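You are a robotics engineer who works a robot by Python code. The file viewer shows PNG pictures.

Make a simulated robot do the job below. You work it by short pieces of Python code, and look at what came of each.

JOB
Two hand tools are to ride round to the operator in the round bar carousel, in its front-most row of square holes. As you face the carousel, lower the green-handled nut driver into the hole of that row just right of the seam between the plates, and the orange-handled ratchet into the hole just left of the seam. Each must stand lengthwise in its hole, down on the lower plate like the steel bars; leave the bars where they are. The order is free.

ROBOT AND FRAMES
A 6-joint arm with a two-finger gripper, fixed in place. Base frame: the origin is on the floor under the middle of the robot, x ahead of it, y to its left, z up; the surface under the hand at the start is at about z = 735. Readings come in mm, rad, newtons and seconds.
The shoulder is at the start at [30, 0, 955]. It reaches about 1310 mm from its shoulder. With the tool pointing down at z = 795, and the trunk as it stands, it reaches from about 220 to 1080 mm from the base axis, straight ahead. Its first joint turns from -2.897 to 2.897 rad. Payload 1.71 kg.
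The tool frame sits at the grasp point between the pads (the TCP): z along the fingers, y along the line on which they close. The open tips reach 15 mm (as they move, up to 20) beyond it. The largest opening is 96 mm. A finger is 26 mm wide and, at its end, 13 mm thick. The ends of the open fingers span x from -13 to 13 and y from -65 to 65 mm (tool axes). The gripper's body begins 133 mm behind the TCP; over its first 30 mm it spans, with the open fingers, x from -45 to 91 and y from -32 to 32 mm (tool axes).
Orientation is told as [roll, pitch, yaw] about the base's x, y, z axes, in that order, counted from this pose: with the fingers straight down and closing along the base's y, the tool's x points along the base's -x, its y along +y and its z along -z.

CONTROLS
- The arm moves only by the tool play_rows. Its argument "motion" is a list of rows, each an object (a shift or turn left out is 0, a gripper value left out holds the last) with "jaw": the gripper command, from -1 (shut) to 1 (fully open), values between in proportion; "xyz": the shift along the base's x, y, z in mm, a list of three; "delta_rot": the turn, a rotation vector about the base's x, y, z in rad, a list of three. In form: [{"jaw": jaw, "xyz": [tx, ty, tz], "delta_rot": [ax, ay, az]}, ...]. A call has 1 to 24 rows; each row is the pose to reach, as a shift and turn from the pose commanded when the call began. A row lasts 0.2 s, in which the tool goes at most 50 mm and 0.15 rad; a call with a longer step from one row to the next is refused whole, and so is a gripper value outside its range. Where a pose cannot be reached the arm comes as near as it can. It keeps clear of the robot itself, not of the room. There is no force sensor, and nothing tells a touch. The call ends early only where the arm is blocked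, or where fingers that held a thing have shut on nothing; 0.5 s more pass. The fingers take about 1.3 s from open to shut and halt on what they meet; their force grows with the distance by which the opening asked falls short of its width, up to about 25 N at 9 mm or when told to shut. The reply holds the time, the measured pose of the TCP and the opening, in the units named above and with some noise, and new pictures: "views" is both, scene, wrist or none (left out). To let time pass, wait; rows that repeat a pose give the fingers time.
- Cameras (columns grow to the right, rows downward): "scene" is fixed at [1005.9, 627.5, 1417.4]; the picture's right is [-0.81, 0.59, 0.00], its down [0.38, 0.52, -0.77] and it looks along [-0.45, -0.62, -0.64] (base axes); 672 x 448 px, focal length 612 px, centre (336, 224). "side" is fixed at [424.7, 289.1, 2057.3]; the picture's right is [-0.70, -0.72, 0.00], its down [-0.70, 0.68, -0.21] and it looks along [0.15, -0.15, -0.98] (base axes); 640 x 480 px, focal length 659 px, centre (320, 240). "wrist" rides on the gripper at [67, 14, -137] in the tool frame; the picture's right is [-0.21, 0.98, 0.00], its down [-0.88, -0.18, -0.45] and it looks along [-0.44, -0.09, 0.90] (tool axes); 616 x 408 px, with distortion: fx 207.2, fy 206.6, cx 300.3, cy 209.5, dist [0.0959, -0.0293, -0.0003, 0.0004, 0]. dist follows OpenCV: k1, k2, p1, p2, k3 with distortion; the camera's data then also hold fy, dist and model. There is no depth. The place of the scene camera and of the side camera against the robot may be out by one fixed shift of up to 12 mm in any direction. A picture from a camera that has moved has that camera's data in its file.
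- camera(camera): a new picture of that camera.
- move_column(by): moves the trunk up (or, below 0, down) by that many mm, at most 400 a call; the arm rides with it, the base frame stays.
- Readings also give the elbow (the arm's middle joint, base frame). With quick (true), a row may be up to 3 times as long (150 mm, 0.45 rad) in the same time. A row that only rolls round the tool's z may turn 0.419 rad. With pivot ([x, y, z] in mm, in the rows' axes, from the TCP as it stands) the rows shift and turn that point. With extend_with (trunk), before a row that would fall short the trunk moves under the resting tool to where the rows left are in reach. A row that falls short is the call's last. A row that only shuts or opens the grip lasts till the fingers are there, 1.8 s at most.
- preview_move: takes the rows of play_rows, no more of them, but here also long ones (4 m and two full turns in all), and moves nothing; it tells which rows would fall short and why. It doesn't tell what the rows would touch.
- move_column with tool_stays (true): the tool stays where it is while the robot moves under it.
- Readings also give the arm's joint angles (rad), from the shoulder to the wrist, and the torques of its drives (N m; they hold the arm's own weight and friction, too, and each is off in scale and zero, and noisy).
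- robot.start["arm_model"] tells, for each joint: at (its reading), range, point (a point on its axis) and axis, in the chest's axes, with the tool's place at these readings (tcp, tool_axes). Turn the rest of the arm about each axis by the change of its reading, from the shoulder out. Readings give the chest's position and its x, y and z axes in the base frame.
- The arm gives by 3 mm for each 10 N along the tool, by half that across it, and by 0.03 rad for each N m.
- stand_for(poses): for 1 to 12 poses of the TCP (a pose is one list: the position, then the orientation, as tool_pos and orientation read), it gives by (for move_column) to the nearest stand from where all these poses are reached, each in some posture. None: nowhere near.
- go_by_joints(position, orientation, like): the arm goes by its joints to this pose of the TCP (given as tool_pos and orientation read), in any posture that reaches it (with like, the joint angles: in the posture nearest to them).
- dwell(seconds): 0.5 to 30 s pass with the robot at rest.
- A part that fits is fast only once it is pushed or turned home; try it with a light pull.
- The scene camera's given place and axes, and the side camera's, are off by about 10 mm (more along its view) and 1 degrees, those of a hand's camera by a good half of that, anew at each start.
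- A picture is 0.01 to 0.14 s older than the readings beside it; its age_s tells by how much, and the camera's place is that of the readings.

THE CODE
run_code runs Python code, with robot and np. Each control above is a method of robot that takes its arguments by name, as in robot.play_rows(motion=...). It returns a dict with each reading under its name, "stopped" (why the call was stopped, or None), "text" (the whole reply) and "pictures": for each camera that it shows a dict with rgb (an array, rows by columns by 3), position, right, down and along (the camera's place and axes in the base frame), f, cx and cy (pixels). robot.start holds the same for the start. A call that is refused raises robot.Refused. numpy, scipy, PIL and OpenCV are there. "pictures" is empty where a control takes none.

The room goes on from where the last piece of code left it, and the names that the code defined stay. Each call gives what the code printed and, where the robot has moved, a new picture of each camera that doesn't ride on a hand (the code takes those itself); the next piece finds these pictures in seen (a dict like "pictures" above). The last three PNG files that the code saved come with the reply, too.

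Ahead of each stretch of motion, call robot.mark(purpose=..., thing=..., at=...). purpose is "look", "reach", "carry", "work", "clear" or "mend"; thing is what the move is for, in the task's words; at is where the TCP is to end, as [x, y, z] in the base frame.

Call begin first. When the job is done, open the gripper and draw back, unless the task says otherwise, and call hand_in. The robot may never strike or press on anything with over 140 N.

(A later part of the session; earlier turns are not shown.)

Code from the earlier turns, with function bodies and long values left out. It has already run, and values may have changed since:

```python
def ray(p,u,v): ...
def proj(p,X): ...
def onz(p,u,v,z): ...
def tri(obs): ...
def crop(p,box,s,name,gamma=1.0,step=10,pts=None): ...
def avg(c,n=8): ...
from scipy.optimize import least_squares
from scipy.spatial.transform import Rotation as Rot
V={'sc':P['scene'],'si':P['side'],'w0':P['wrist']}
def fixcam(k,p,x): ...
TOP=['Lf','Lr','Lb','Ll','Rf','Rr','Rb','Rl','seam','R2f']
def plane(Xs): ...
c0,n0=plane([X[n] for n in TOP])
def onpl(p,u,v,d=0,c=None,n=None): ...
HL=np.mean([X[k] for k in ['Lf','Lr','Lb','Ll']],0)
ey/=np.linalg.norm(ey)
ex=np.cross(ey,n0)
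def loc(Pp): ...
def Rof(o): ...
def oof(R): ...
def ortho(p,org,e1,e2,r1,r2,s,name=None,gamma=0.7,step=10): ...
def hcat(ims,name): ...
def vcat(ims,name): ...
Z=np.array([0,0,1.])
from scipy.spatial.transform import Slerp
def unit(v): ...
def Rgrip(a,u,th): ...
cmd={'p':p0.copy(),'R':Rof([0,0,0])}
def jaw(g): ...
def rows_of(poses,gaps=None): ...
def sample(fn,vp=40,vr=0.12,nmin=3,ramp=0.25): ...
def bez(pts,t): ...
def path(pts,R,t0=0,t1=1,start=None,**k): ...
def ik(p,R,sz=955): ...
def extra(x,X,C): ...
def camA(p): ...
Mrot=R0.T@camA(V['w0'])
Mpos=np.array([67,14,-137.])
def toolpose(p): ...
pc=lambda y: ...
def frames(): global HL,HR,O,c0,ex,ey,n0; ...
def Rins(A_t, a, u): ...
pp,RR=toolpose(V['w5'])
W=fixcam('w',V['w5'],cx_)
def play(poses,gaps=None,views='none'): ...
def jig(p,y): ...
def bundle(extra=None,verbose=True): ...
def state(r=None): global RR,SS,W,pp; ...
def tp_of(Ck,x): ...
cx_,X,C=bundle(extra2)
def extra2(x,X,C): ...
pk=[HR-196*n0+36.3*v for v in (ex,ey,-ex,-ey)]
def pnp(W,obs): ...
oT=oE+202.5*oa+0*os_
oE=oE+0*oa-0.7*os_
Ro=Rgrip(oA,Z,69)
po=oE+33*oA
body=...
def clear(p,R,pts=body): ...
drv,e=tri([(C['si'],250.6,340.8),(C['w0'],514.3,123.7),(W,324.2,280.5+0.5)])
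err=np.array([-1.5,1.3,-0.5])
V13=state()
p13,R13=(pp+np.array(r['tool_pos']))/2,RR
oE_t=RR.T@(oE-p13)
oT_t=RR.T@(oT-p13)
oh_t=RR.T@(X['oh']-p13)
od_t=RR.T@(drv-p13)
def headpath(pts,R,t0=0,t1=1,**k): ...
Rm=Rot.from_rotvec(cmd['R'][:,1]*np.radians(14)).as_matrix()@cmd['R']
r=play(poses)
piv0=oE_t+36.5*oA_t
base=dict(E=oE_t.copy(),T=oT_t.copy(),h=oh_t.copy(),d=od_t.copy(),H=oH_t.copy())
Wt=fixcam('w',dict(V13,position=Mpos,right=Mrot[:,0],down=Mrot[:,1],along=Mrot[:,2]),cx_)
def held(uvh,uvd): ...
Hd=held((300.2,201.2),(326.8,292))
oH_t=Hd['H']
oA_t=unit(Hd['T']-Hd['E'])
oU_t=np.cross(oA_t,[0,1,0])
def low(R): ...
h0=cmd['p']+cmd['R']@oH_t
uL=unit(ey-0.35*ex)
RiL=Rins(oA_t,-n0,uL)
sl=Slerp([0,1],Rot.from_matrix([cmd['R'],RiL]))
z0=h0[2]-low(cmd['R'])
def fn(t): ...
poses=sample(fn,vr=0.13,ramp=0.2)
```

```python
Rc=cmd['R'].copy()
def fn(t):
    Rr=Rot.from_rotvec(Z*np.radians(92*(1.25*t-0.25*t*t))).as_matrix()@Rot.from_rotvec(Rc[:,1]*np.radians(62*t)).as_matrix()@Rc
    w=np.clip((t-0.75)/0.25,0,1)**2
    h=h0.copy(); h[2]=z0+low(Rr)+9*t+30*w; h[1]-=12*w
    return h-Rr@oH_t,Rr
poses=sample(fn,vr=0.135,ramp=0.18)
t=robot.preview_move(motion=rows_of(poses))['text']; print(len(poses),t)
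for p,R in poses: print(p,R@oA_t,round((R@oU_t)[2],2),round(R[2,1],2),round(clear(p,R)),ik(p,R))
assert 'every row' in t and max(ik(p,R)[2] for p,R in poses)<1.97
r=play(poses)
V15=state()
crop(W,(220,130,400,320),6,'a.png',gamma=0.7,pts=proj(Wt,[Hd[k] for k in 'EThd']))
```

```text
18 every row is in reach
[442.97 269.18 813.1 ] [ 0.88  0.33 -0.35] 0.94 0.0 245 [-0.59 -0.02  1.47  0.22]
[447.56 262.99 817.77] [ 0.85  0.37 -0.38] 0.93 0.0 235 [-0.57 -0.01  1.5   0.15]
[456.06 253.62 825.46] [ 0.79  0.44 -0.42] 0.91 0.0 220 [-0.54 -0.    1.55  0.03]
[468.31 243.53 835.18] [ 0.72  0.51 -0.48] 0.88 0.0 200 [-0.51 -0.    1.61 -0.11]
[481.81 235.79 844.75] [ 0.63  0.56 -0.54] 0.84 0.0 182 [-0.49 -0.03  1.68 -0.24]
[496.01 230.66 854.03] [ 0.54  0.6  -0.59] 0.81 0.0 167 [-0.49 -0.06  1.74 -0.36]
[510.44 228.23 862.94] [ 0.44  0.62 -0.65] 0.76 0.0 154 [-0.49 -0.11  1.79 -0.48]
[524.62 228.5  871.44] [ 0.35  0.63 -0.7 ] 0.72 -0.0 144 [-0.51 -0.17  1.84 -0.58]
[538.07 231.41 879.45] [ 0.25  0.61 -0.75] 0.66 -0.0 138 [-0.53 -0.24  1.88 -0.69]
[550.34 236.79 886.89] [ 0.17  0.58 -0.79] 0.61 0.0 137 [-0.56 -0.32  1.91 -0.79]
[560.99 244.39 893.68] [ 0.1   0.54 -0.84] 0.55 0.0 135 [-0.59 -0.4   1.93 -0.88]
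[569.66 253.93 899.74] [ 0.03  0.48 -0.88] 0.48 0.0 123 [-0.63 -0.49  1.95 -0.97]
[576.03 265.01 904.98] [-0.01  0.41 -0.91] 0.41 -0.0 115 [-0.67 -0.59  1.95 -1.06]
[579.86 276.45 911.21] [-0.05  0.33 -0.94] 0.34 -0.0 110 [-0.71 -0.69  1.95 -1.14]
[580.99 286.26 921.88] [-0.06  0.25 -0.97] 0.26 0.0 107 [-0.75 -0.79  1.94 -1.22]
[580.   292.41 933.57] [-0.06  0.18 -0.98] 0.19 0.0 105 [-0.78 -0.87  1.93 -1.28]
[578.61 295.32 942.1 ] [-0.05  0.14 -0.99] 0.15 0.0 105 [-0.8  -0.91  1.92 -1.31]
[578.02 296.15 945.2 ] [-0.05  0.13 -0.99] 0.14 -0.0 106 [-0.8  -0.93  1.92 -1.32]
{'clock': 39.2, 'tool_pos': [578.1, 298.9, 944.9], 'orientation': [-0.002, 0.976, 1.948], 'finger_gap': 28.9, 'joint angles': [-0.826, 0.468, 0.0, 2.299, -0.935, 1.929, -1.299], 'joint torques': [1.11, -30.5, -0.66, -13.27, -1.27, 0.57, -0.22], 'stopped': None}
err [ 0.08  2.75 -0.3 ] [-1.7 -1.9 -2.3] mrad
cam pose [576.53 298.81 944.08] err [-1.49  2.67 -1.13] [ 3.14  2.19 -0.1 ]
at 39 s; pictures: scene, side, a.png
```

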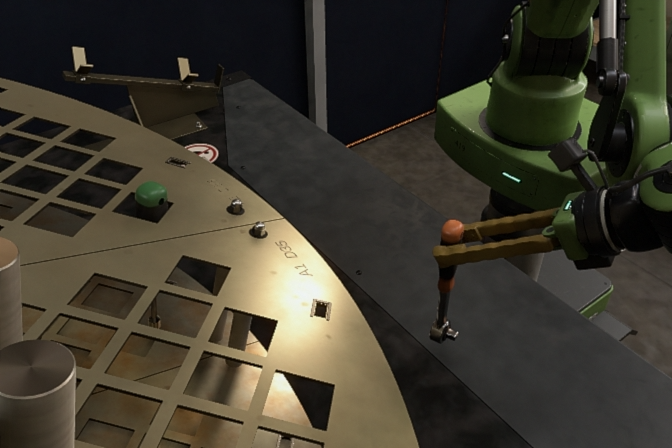

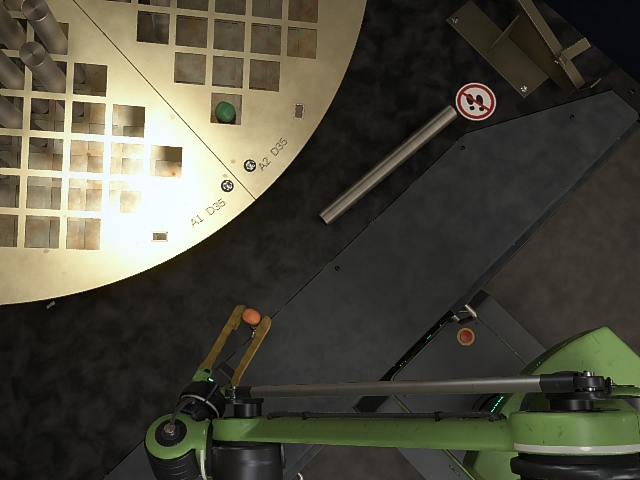

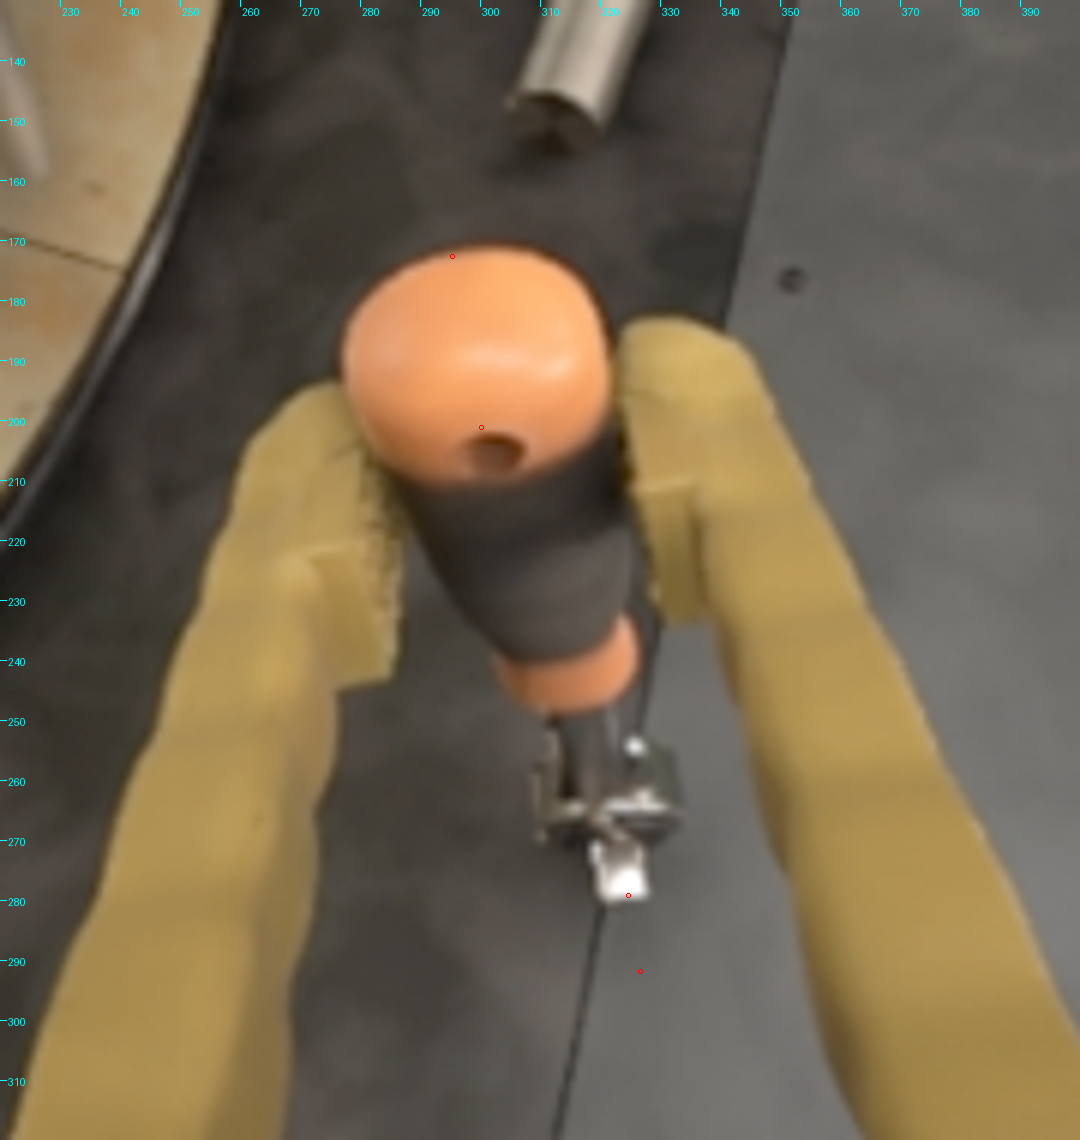

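```python
Hd=held((302.4,205.4),(323.8,278.6))
oH_t=Hd['H']; oA_t=unit(Hd['T']-Hd['E']); oU_t=np.cross(oA_t,[0,1,0]); print('theta',np.degrees(np.arccos(oA_t[2])),Hd)
uL=unit(ey-0.15*ex); RiL=Rins(oA_t,-n0,uL)
phi=HL+28*n0-4*ey-RiL@Hd['T']
err=np.array([-1.3,2,-0.8])
poses=path([cmd['p']+[10,-20,210],phi+[-130,15,55],phi-err],RiL,t0=0.1,t1=0.95,vp=38,ramp=0.3)
t=robot.preview_move(motion=rows_of(poses))['text']; print(len(poses),t)
for p,R in poses: print(p,loc(p+R@Hd['T']),round((R@oU_t)[2],2),round(R[2,1],2),round(clear(p,R)),round(clear(p,R,[Hd['T']])),ik(p,R))
assert 'every row' in t and max(ik(p,R)[2] for p,R in poses)<1.97 and min(clear(p,R,[Hd['T']]) for p,R in poses)>26
assert np.linalg.norm(Hd['E']+36.5*oA_t-piv0)<2
r=play(poses)
V['w16']=state(); S16=SS
pts=[pp+RR@Hd[k] for k in 'EThd']
crop(W,(220,150,420,360),6,'a.png',gamma=0.9,pts=proj(W,pts+[X[k] for k in TOP]))
crop(SS['sc'],(140,40,280,310),4,'b.png',gamma=0.7,pts=proj(C['sc'],pts))
crop(SS['si'],(110,100,220,200),9,'c.png',gamma=1,pts=proj(C['si'],pts))
```

```text
turn deg [ 0.18 12.12  0.65] shift [ 0.07 -0.31  0.02]
theta 57.09310478191337 {'E': array([30.93,  0.4 , -7.78]), 'T': array([-139.08,   -2.2 ,  102.24]), 'h': array([ 12.27,  -0.43, -10.24]), 'd': array([-136.06,   -1.45,   74.02]), 'H': array([-125.23,   -1.99,   93.28])}
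16 every row is in reach
[578.21 295.77 949.07] [-332.7   140.9  -134.59] 0.02 0.0 105 199 [-0.8  -0.93  1.92 -1.32]
[578.91 294.62 960.65] [-328.74  139.78 -123.68] 0.02 0.0 103 195 [-0.8  -0.93  1.92 -1.32]
[580.47 292.56 979.92] [-321.77  137.77 -105.64] 0.02 0.0 103 187 [-0.8  -0.93  1.91 -1.33]
[ 583.59  289.36 1006.76] [-310.94  134.66  -80.84] 0.02 -0.0 107 176 [-0.79 -0.93  1.91 -1.33]
[ 589.4   284.7  1040.78] [-292.26  130.13  -50.74] 0.02 -0.02 114 157 [-0.78 -0.94  1.9  -1.31]
[ 598.37  278.91 1076.53] [-269.49  124.41  -19.93] 0.01 -0.04 129 133 [-0.77 -0.95  1.9  -1.29]
[ 610.87  272.22 1111.04] [-243.26  117.68    8.71] 0.0 -0.07 150 107 [-0.75 -0.96  1.89 -1.27]
[ 627.85  264.54 1143.33] [-212.86  109.81   34.  ] -0.01 -0.1 174 83 [-0.72 -0.98  1.88 -1.25]
[ 650.38  255.9  1171.7 ] [-177.67  100.8    54.03] -0.02 -0.13 196 67 [-0.7  -0.99  1.86 -1.23]
[ 679.13  246.64 1193.42] [-137.9    90.92   66.07] -0.02 -0.17 211 66 [-0.66 -1.01  1.84 -1.21]
[ 713.09  237.58 1205.54] [-95.68  81.01  67.63] -0.03 -0.2 214 68 [-0.63 -1.02  1.82 -1.18]
[ 746.99  230.18 1207.31] [-57.13  72.66  59.54] -0.03 -0.23 208 60 [-0.59 -1.03  1.8  -1.16]
[ 773.42  225.4  1203.15] [-28.96  67.08  48.04] -0.04 -0.26 198 48 [-0.57 -1.04  1.79 -1.14]
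[ 791.88  222.54 1197.81] [-10.82  63.78  37.71] -0.04 -0.27 188 38 [-0.56 -1.05  1.78 -1.14]
[ 802.74  221.03 1193.82] [-1.55 62.26 30.8 ] -0.04 -0.27 181 31 [-0.55 -1.05  1.78 -1.14]
[ 806.32  220.56 1192.38] [ 1.47 61.78 28.4 ] -0.04 -0.27 179 28 [-0.54 -1.05  1.77 -1.14]
{'clock': 43.5, 'tool_pos': [806.7, 221.9, 1191.7], 'orientation': [-0.498, 0.979, 1.302], 'finger_gap': 28.9, 'joint angles': [-0.56, 0.536, 0.0, 1.696, -1.051, 1.78, -1.124], 'joint torques': [1.38, -37.85, -0.08, -17.18, -1.66, 0.41, -0.28], 'stopped': None}
err [ 0.38  1.34 -0.68] [-0.7  2.7  0.9] mrad
cam pose [ 804.98  223.06 1191.93] err [-1.34  2.51 -0.45] [ 0.91  4.92 -0.12]
at 43 s; pictures: scene, side, a.png, b.png, c.png
```

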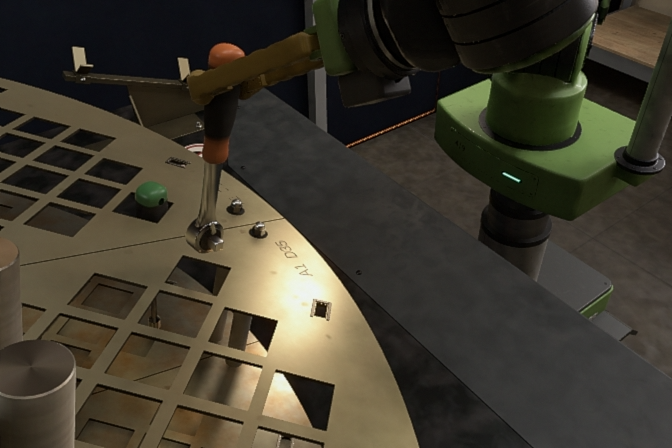

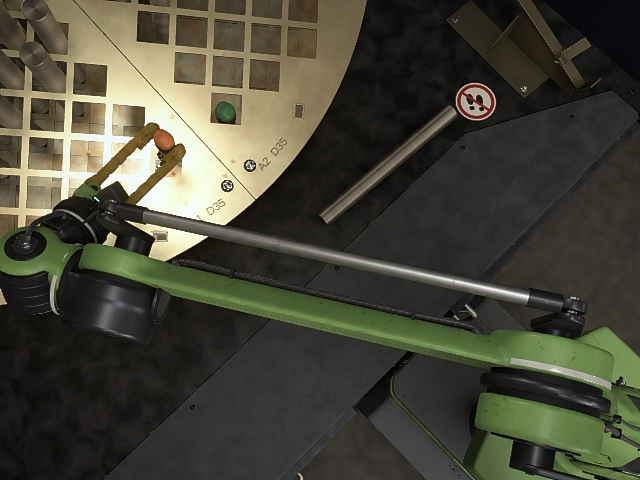

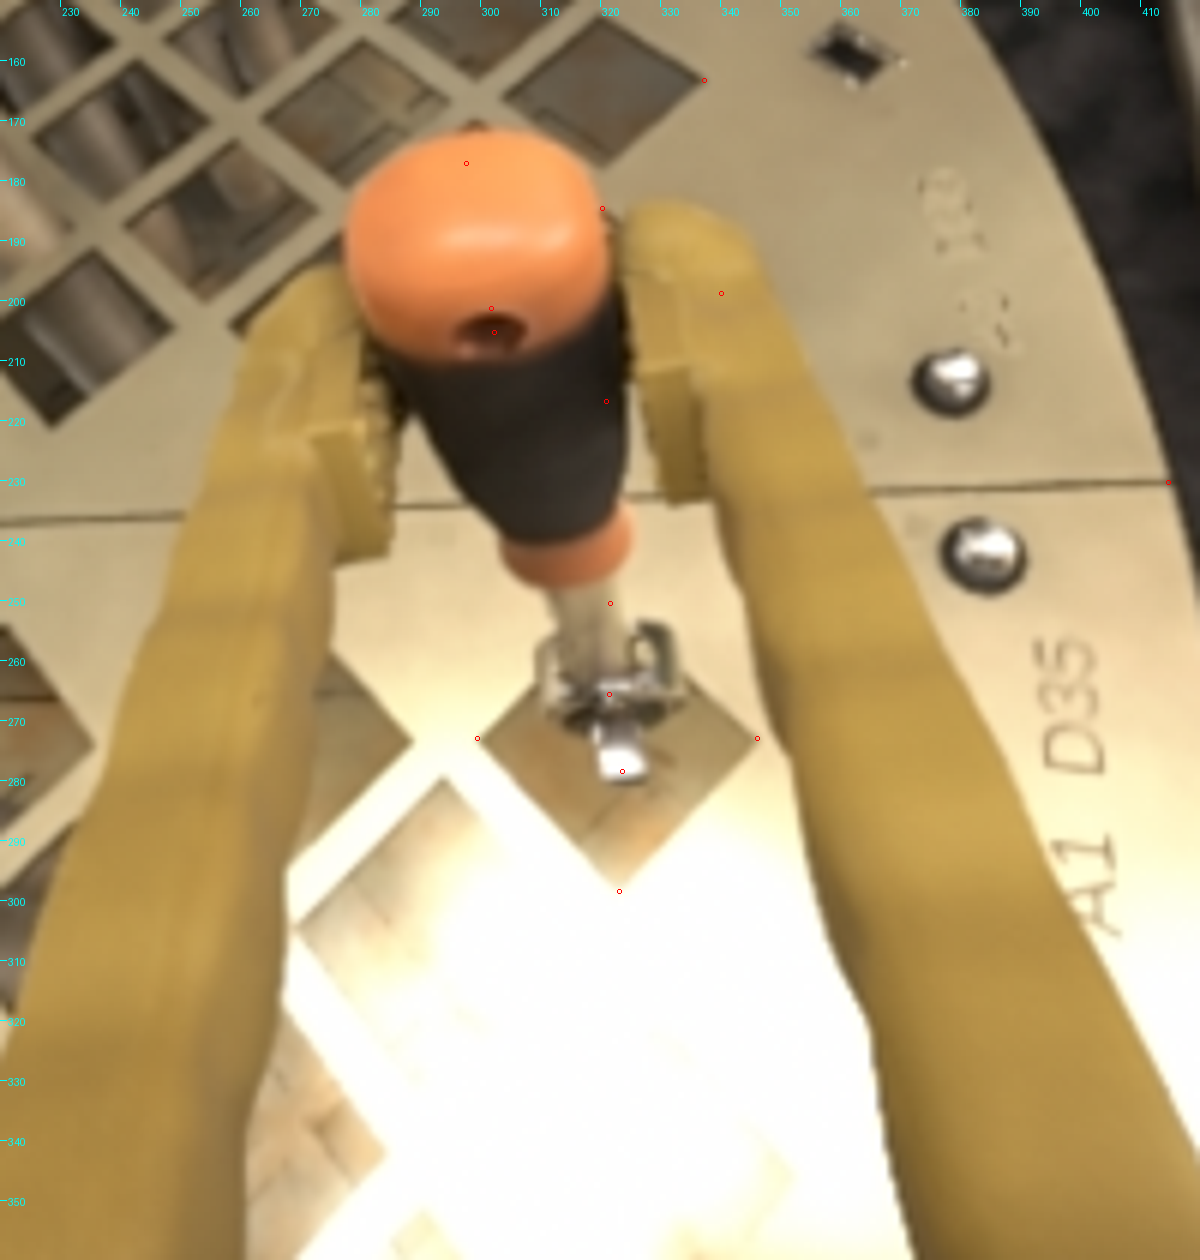

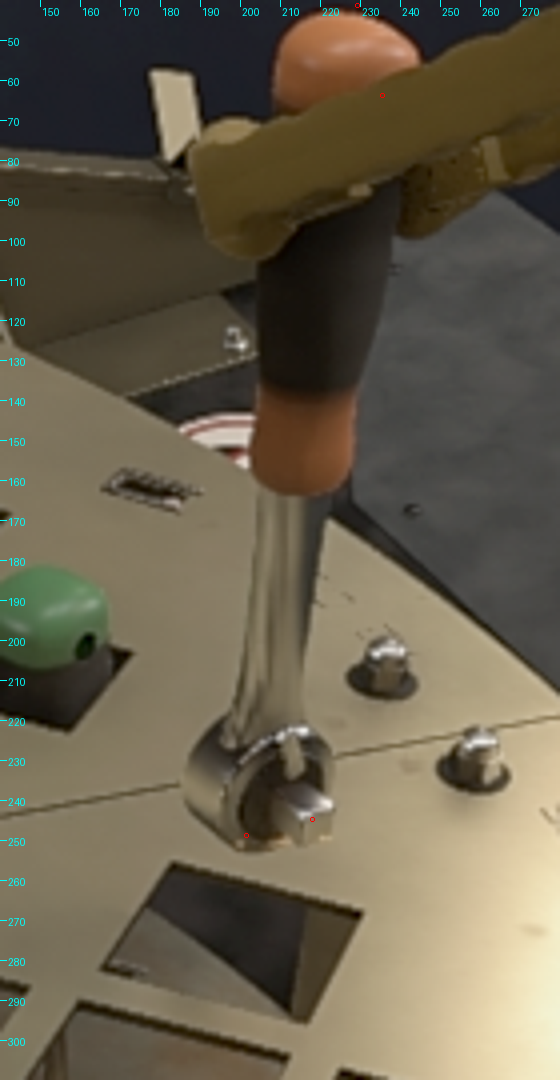

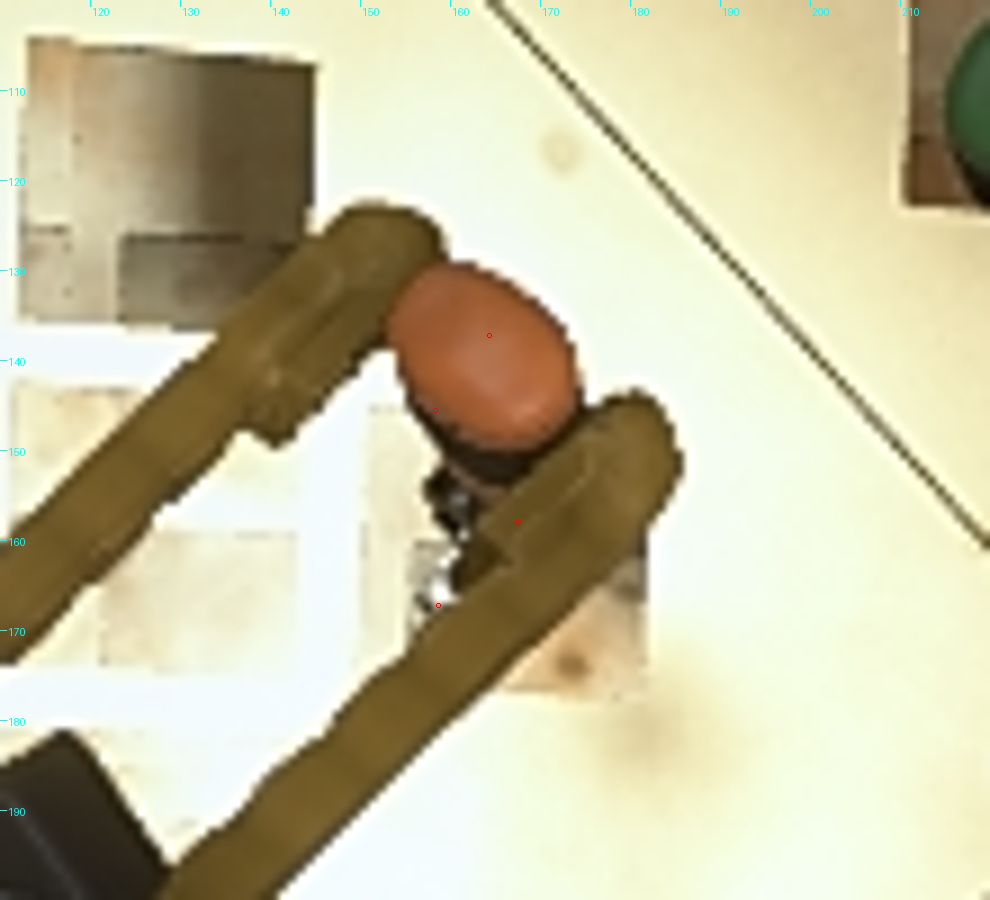

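```python
W2=pnp(W,[(X['Lf'],(346.5,273)),(X['Lb'],(299.3,273.2)),(X['Ll'],(323.2,298.3)),(X['seam'],(415,230.2)),(X['R2f'],(337.5,163.3)),(X['wa1'],(383.9,242.5))])
d_,e=tri([(W2,323.5,278.8),(C['sc'],219,245.8)]); print('drive',loc(d_)-loc(HL),e,'pred',loc(pp+RR@Hd['d'])-loc(HL))
a=(pp+np.array(r['tool_pos']))/2; err=a-cmd['p']; Rerr=RR@cmd['R'].T
print('T',loc(a+RR@Hd['T'])-loc(HL),'E',loc(a+RR@Hd['E'])-loc(HL),'err',err)
T0=loc(a+RR@Hd['T'])-loc(HL); Ract=RR.copy()
sm=lambda x:(lambda y:y*y*(3-2*y))(np.clip(x,0,1))
Rstr=Rins(oA_t,-n0,uL); Rend=Rins(oA_t,-n0+0.085*ex,uL)
zend=23.8+(Rend@Hd['T'])@n0
def fn(t):
    z=T0[2]+(zend-T0[2])*t; w1=sm((T0[2]-z)/(T0[2]-2)); w2=sm((-42-z)/(-42-zend))
    Rr=Slerp([0,1],Rot.from_matrix([Ract,Rstr]))(w1).as_matrix(); Rr=Rot.from_rotvec(Rot.from_matrix(Rend@Rstr.T).as_rotvec()*w2).as_matrix()@Rr
    x=T0[0]*(1-w1)+5*w2; y=T0[1]*(1-w1)-1*w1+1*w2
    return HL+x*ex+y*ey+z*n0-Rr@Hd['T']-err, Rerr.T@Rr
poses=sample(fn,vp=20,ramp=0.3)
t=robot.preview_move(motion=rows_of(poses))['text']; print(len(poses),t)
for p,R in poses: print(loc(p+err+Rerr@R@Hd['T'])-loc(HL),loc(p+err)-loc(HL),round(clear(p+err,Rerr@R,body[4:])))
assert 'every row' in t and np.linalg.norm((loc(d_)-loc(pp+RR@Hd['d']))[:2])<3
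r=play(poses)
V['w17']=state(); S17=SS; print(loc(pp)-loc(HL))
pts=[pp+RR@Hd[k] for k in 'EThd']
crop(W,(220,130,420,310),6,'a.png',gamma=0.9,pts=proj(W,pts+[X[k] for k in TOP]))
pkL=[HL-196*n0+36.3*v for v in (ex,ey,-ex,-ey)]
crop(SS['sc'],(120,200,320,440),5,'b.png',gamma=0.7,pts=proj(C['sc'],pts+pkL))
crop(SS['si'],(110,110,220,210),9,'c.png',gamma=1,pts=proj(C['si'],pts))
```

```text
pnp [ 0.15 -0.05 -0.27] 0.2877088735172606
drive [-4.4  18.96 45.74] [0.6, 0.6] pred [-4.48 18.38 46.25]
T [ 0.   -3.93 27.98] E [  1.   -4.1 230.5] err [-0.48  1.93 -0.56]
13 every row is in reach
[ 0.   -3.85 25.48] [ -0.68   6.17 197.82] 232
[ 0.   -2.97 18.06] [ -0.94   7.09 190.4 ] 225
[ 0.   -1.16  5.74] [ -1.46   8.99 178.07] 212
[ -0.    -1.   -11.71] [ -1.51   9.16 160.62] 195
[ -0.    -1.   -31.19] [ -1.51   9.16 141.14] 175
[  0.1   -0.98 -50.67] [ -1.69   9.18 121.66] 156
[  0.87  -0.83 -70.05] [ -3.18   9.33 102.24] 136
[  2.1   -0.58 -89.26] [-5.55  9.58 82.91] 116
[   3.43   -0.31 -108.35] [-8.1   9.85 63.59] 95
[   4.43   -0.11 -125.48] [-10.    10.05  46.24] 77
[   4.88   -0.02 -137.83] [-10.86  10.14  33.79] 64
[   4.99   -0.   -145.28] [-11.08  10.16  26.3 ] 57
[   5.     -0.   -147.78] [-11.1   10.16  23.8 ] 54
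{'clock': 46.5, 'tool_pos': [845.7, 226.0, 1020.0], 'orientation': [-0.646, 0.949, 1.177], 'finger_gap': 28.9, 'joint angles': [-0.545, 0.698, 0.0, 1.991, -1.087, 1.731, -1.063], 'joint torques': [0.83, -40.92, -0.51, -16.14, -1.62, 0.3, -0.22], 'stopped': None}
err [-0.76  0.84 -0.18] [ 0.9  2.9 -1.8] mrad
cam pose [ 844.45  225.54 1019.78] err [-2.01  0.38 -0.4 ] [1.59 7.16 1.62]
[-12.52   8.61  24.4 ]
at 46 s; pictures: scene, side, a.png, b.png, c.png
```

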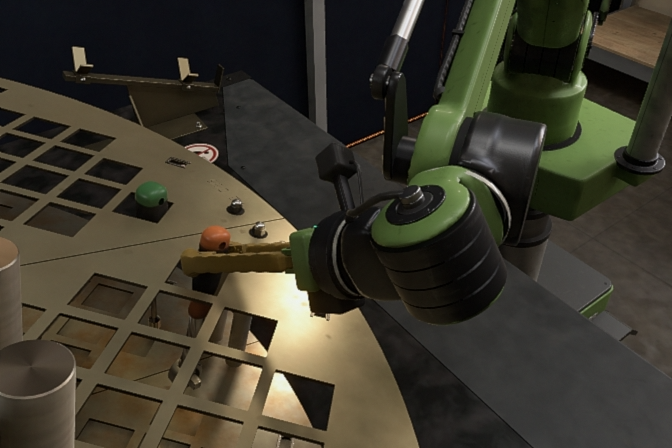

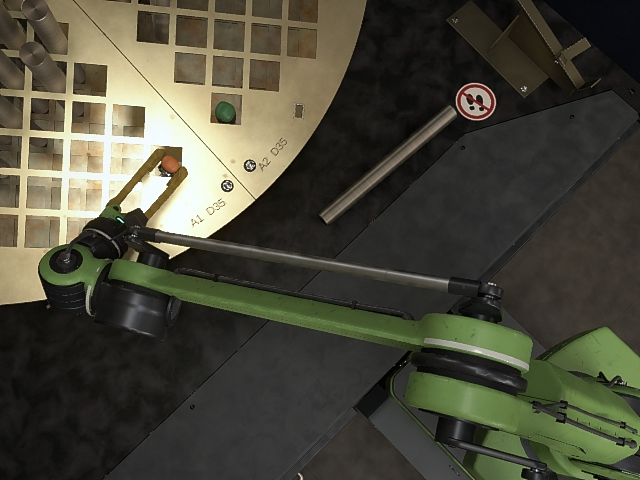

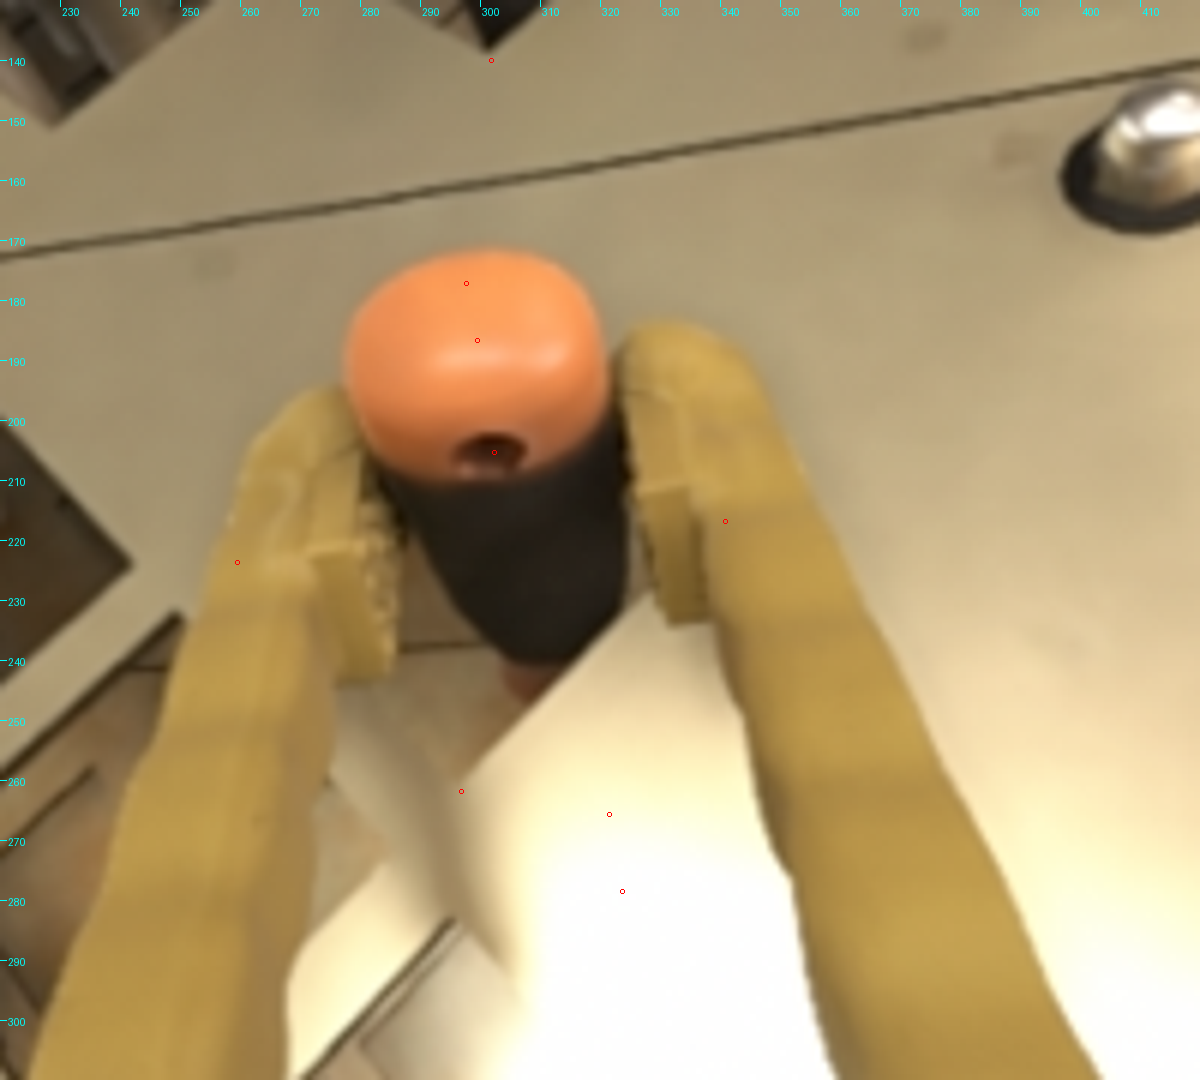

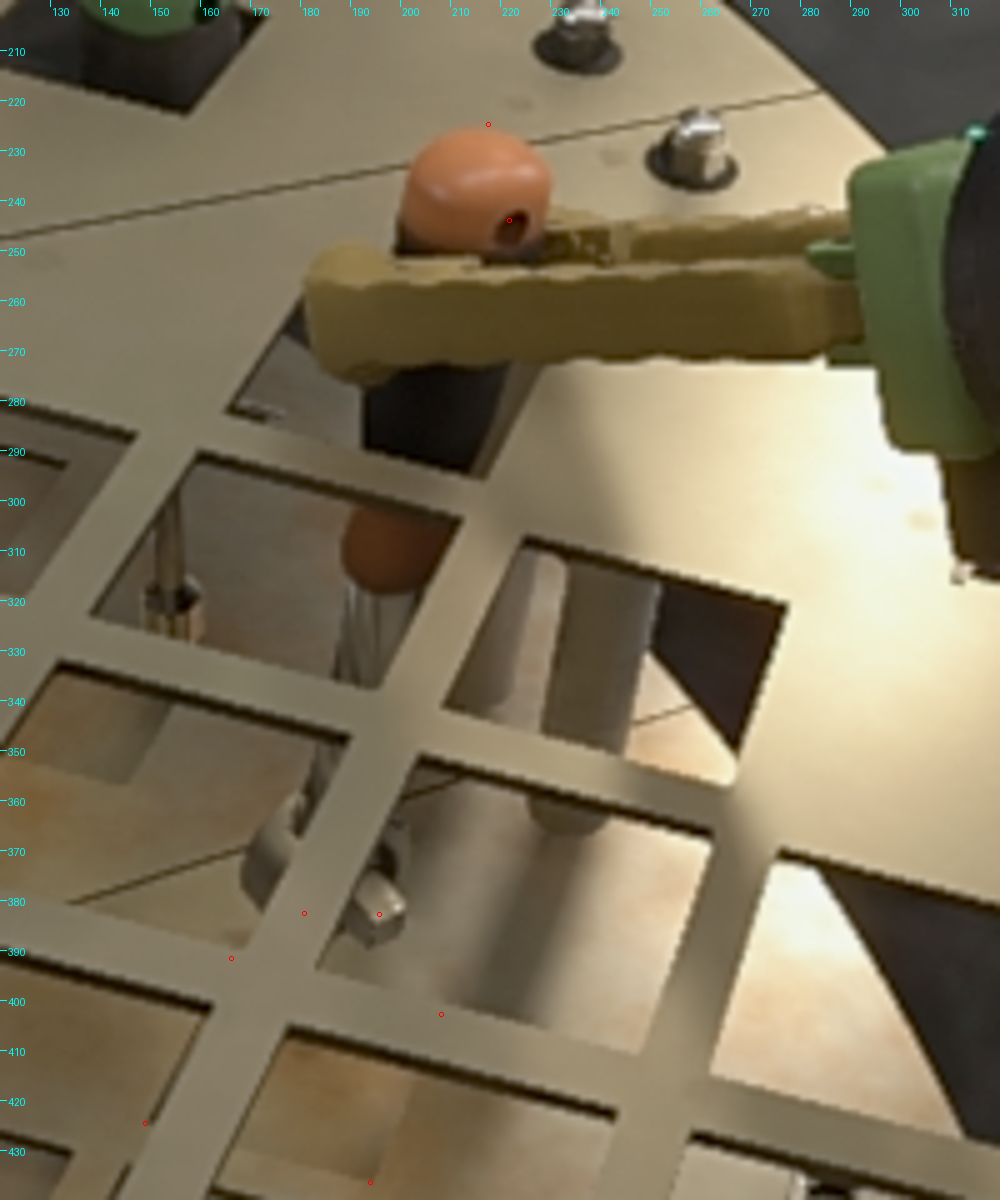

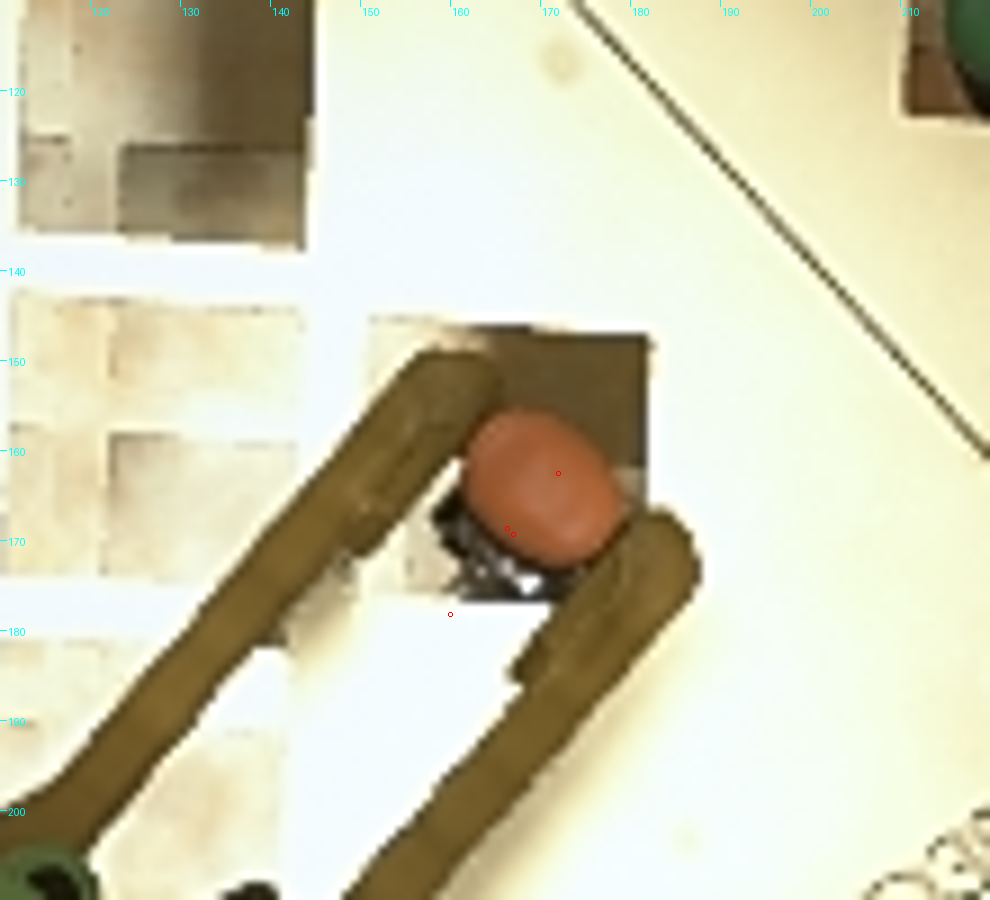

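```python
up=cmd['p']+110*n0+45*ey-70*ex
robot.mark(purpose='clear',thing='orange-handled ratchet',at=up.tolist())
r=robot.play_rows(motion=[{'jaw':jaw(44)}]); print(r['clock'],r['finger_gap'],r['stopped'])
V['w18']=state(); S18=SS
crop(W,(220,130,420,310),6,'a.png',gamma=0.9,pts=proj(W,[X[k] for k in TOP]))
crop(SS['sc'],(120,200,320,440),5,'b.png',gamma=0.7,pts=proj(C['sc'],pkL))
crop(SS['si'],(110,110,220,210),9,'c.png',gamma=1)
```

```text
47.2 44.0 None
cam pose [ 844.16  226.11 1019.53] err [-2.3   0.94 -0.65] [-3.63 -2.24 -0.42]
at 47 s; pictures: scene, side, a.png, b.png, c.png
```

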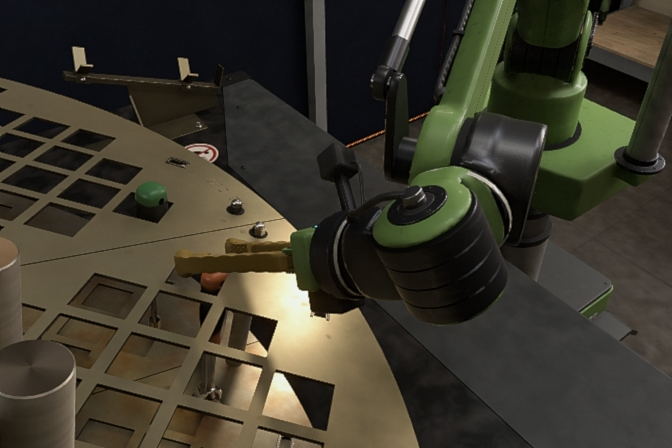

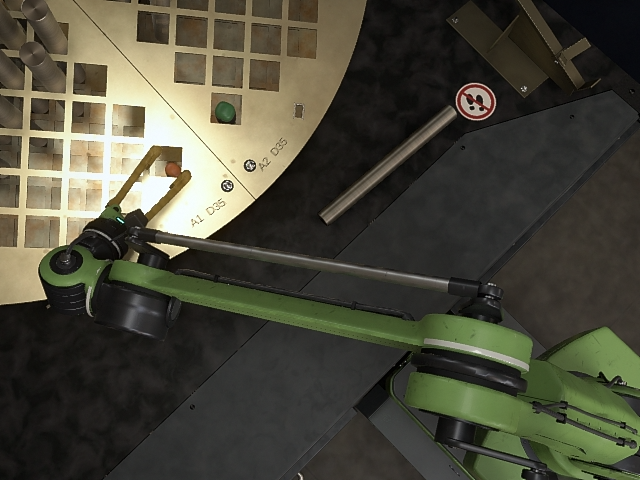

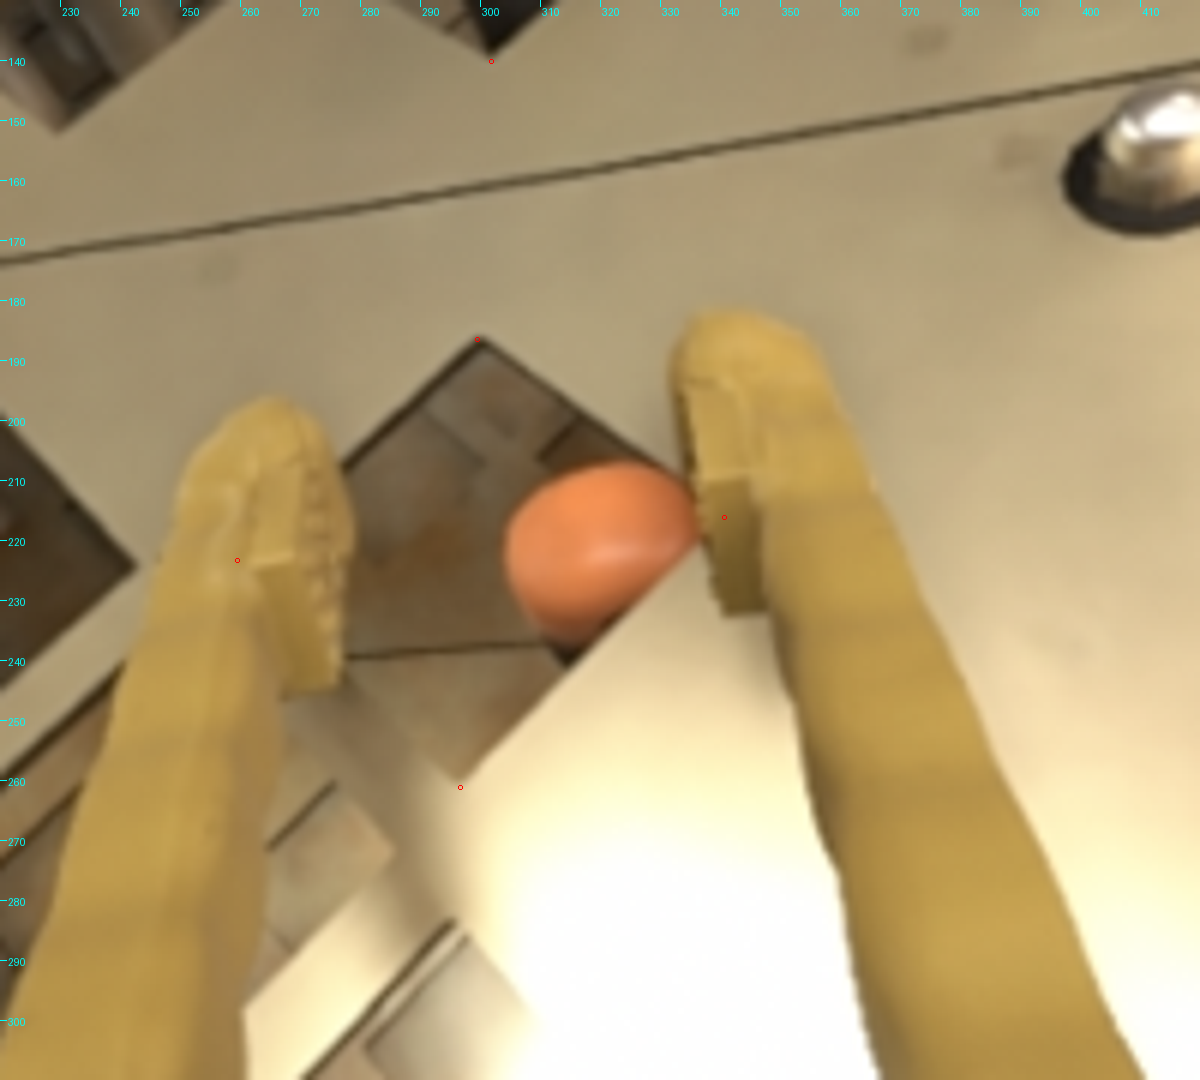

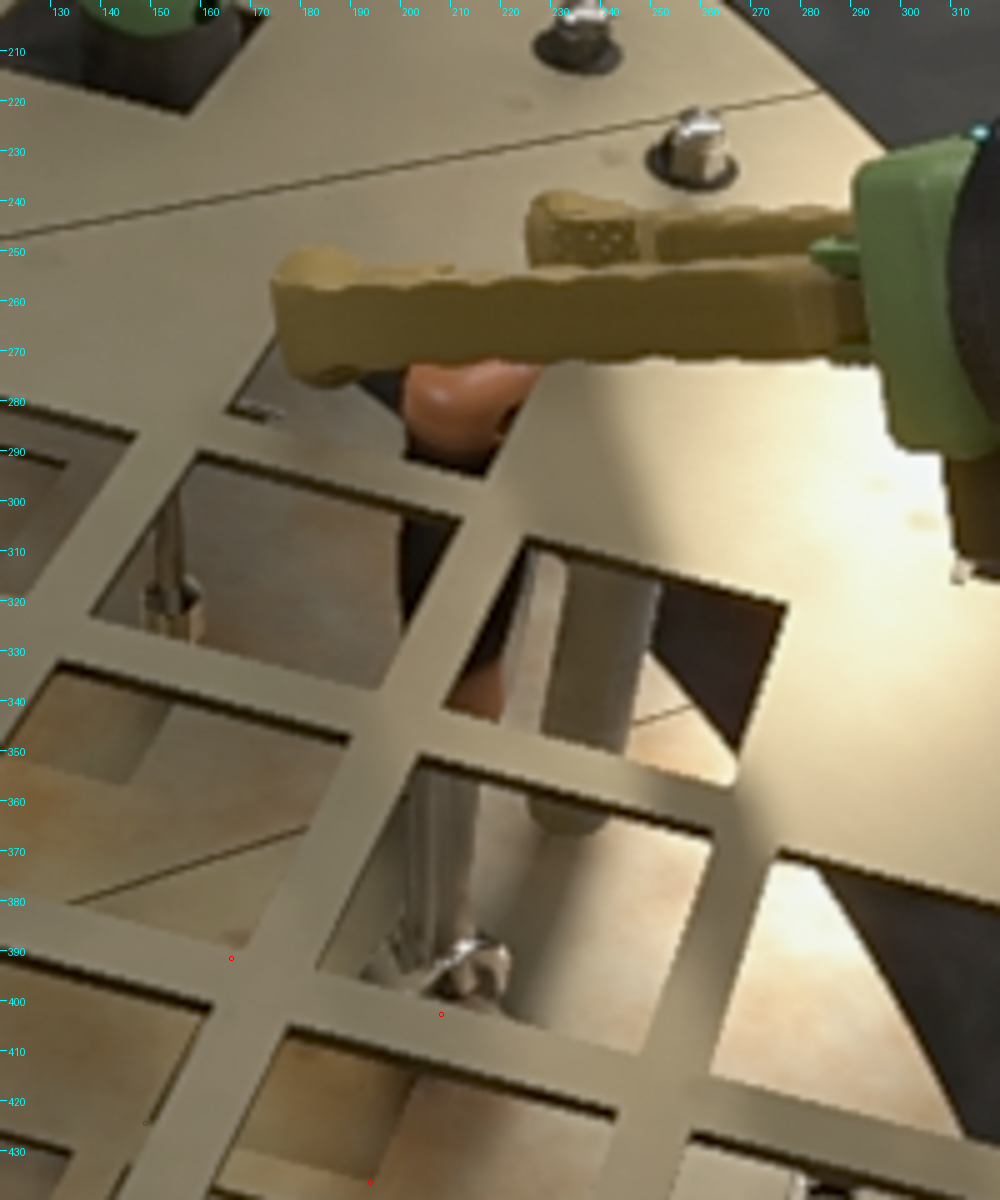

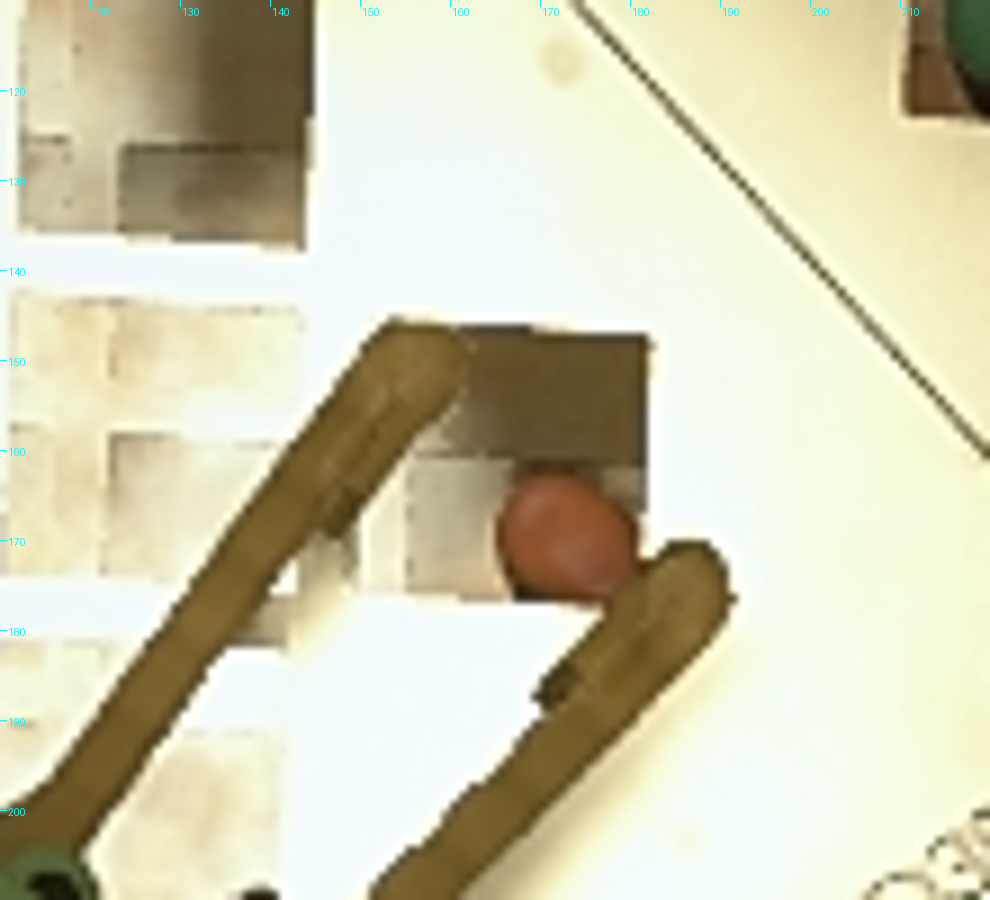

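```python
poses=path([cmd['p']+70*n0,up],cmd['R'],vp=30,ramp=0.35); n=len(poses)
assert 'every row' in robot.preview_move(motion=rows_of(poses))['text']
r=play(poses,[None]+list(np.linspace(52,96,n-1)))
V['w19']=state(); S19=SS
crop(W,(200,130,400,310),6,'a.png',gamma=0.9,pts=proj(W,[X[k] for k in TOP]))
crop(SS['sc'],(100,170,300,440),5,'b.png',gamma=0.7,pts=proj(C['sc'],pkL+pk))
crop(SS['si'],(130,80,260,200),9,'c.png',gamma=1)
```

```text
{'clock': 49.3, 'tool_pos': [747.3, 270.3, 1104.8], 'orientation': [-0.649, 0.945, 1.18], 'finger_gap': 96.1, 'joint angles': [-0.658, 0.522, 0.0, 1.913, -1.073, 1.827, -1.007], 'joint torques': [0.53, -35.05, -0.37, -14.88, -0.96, 0.45, -0.28], 'stopped': None}
err [-0.78  0.43 -1.09] [ 3.9 -0.2  3.6] mrad
cam pose [ 746.53  270.5  1104.25] err [-1.55  0.63 -1.65] [4.06 2.1  5.67]
at 49 s; pictures: scene, side, a.png, b.png, c.png
```

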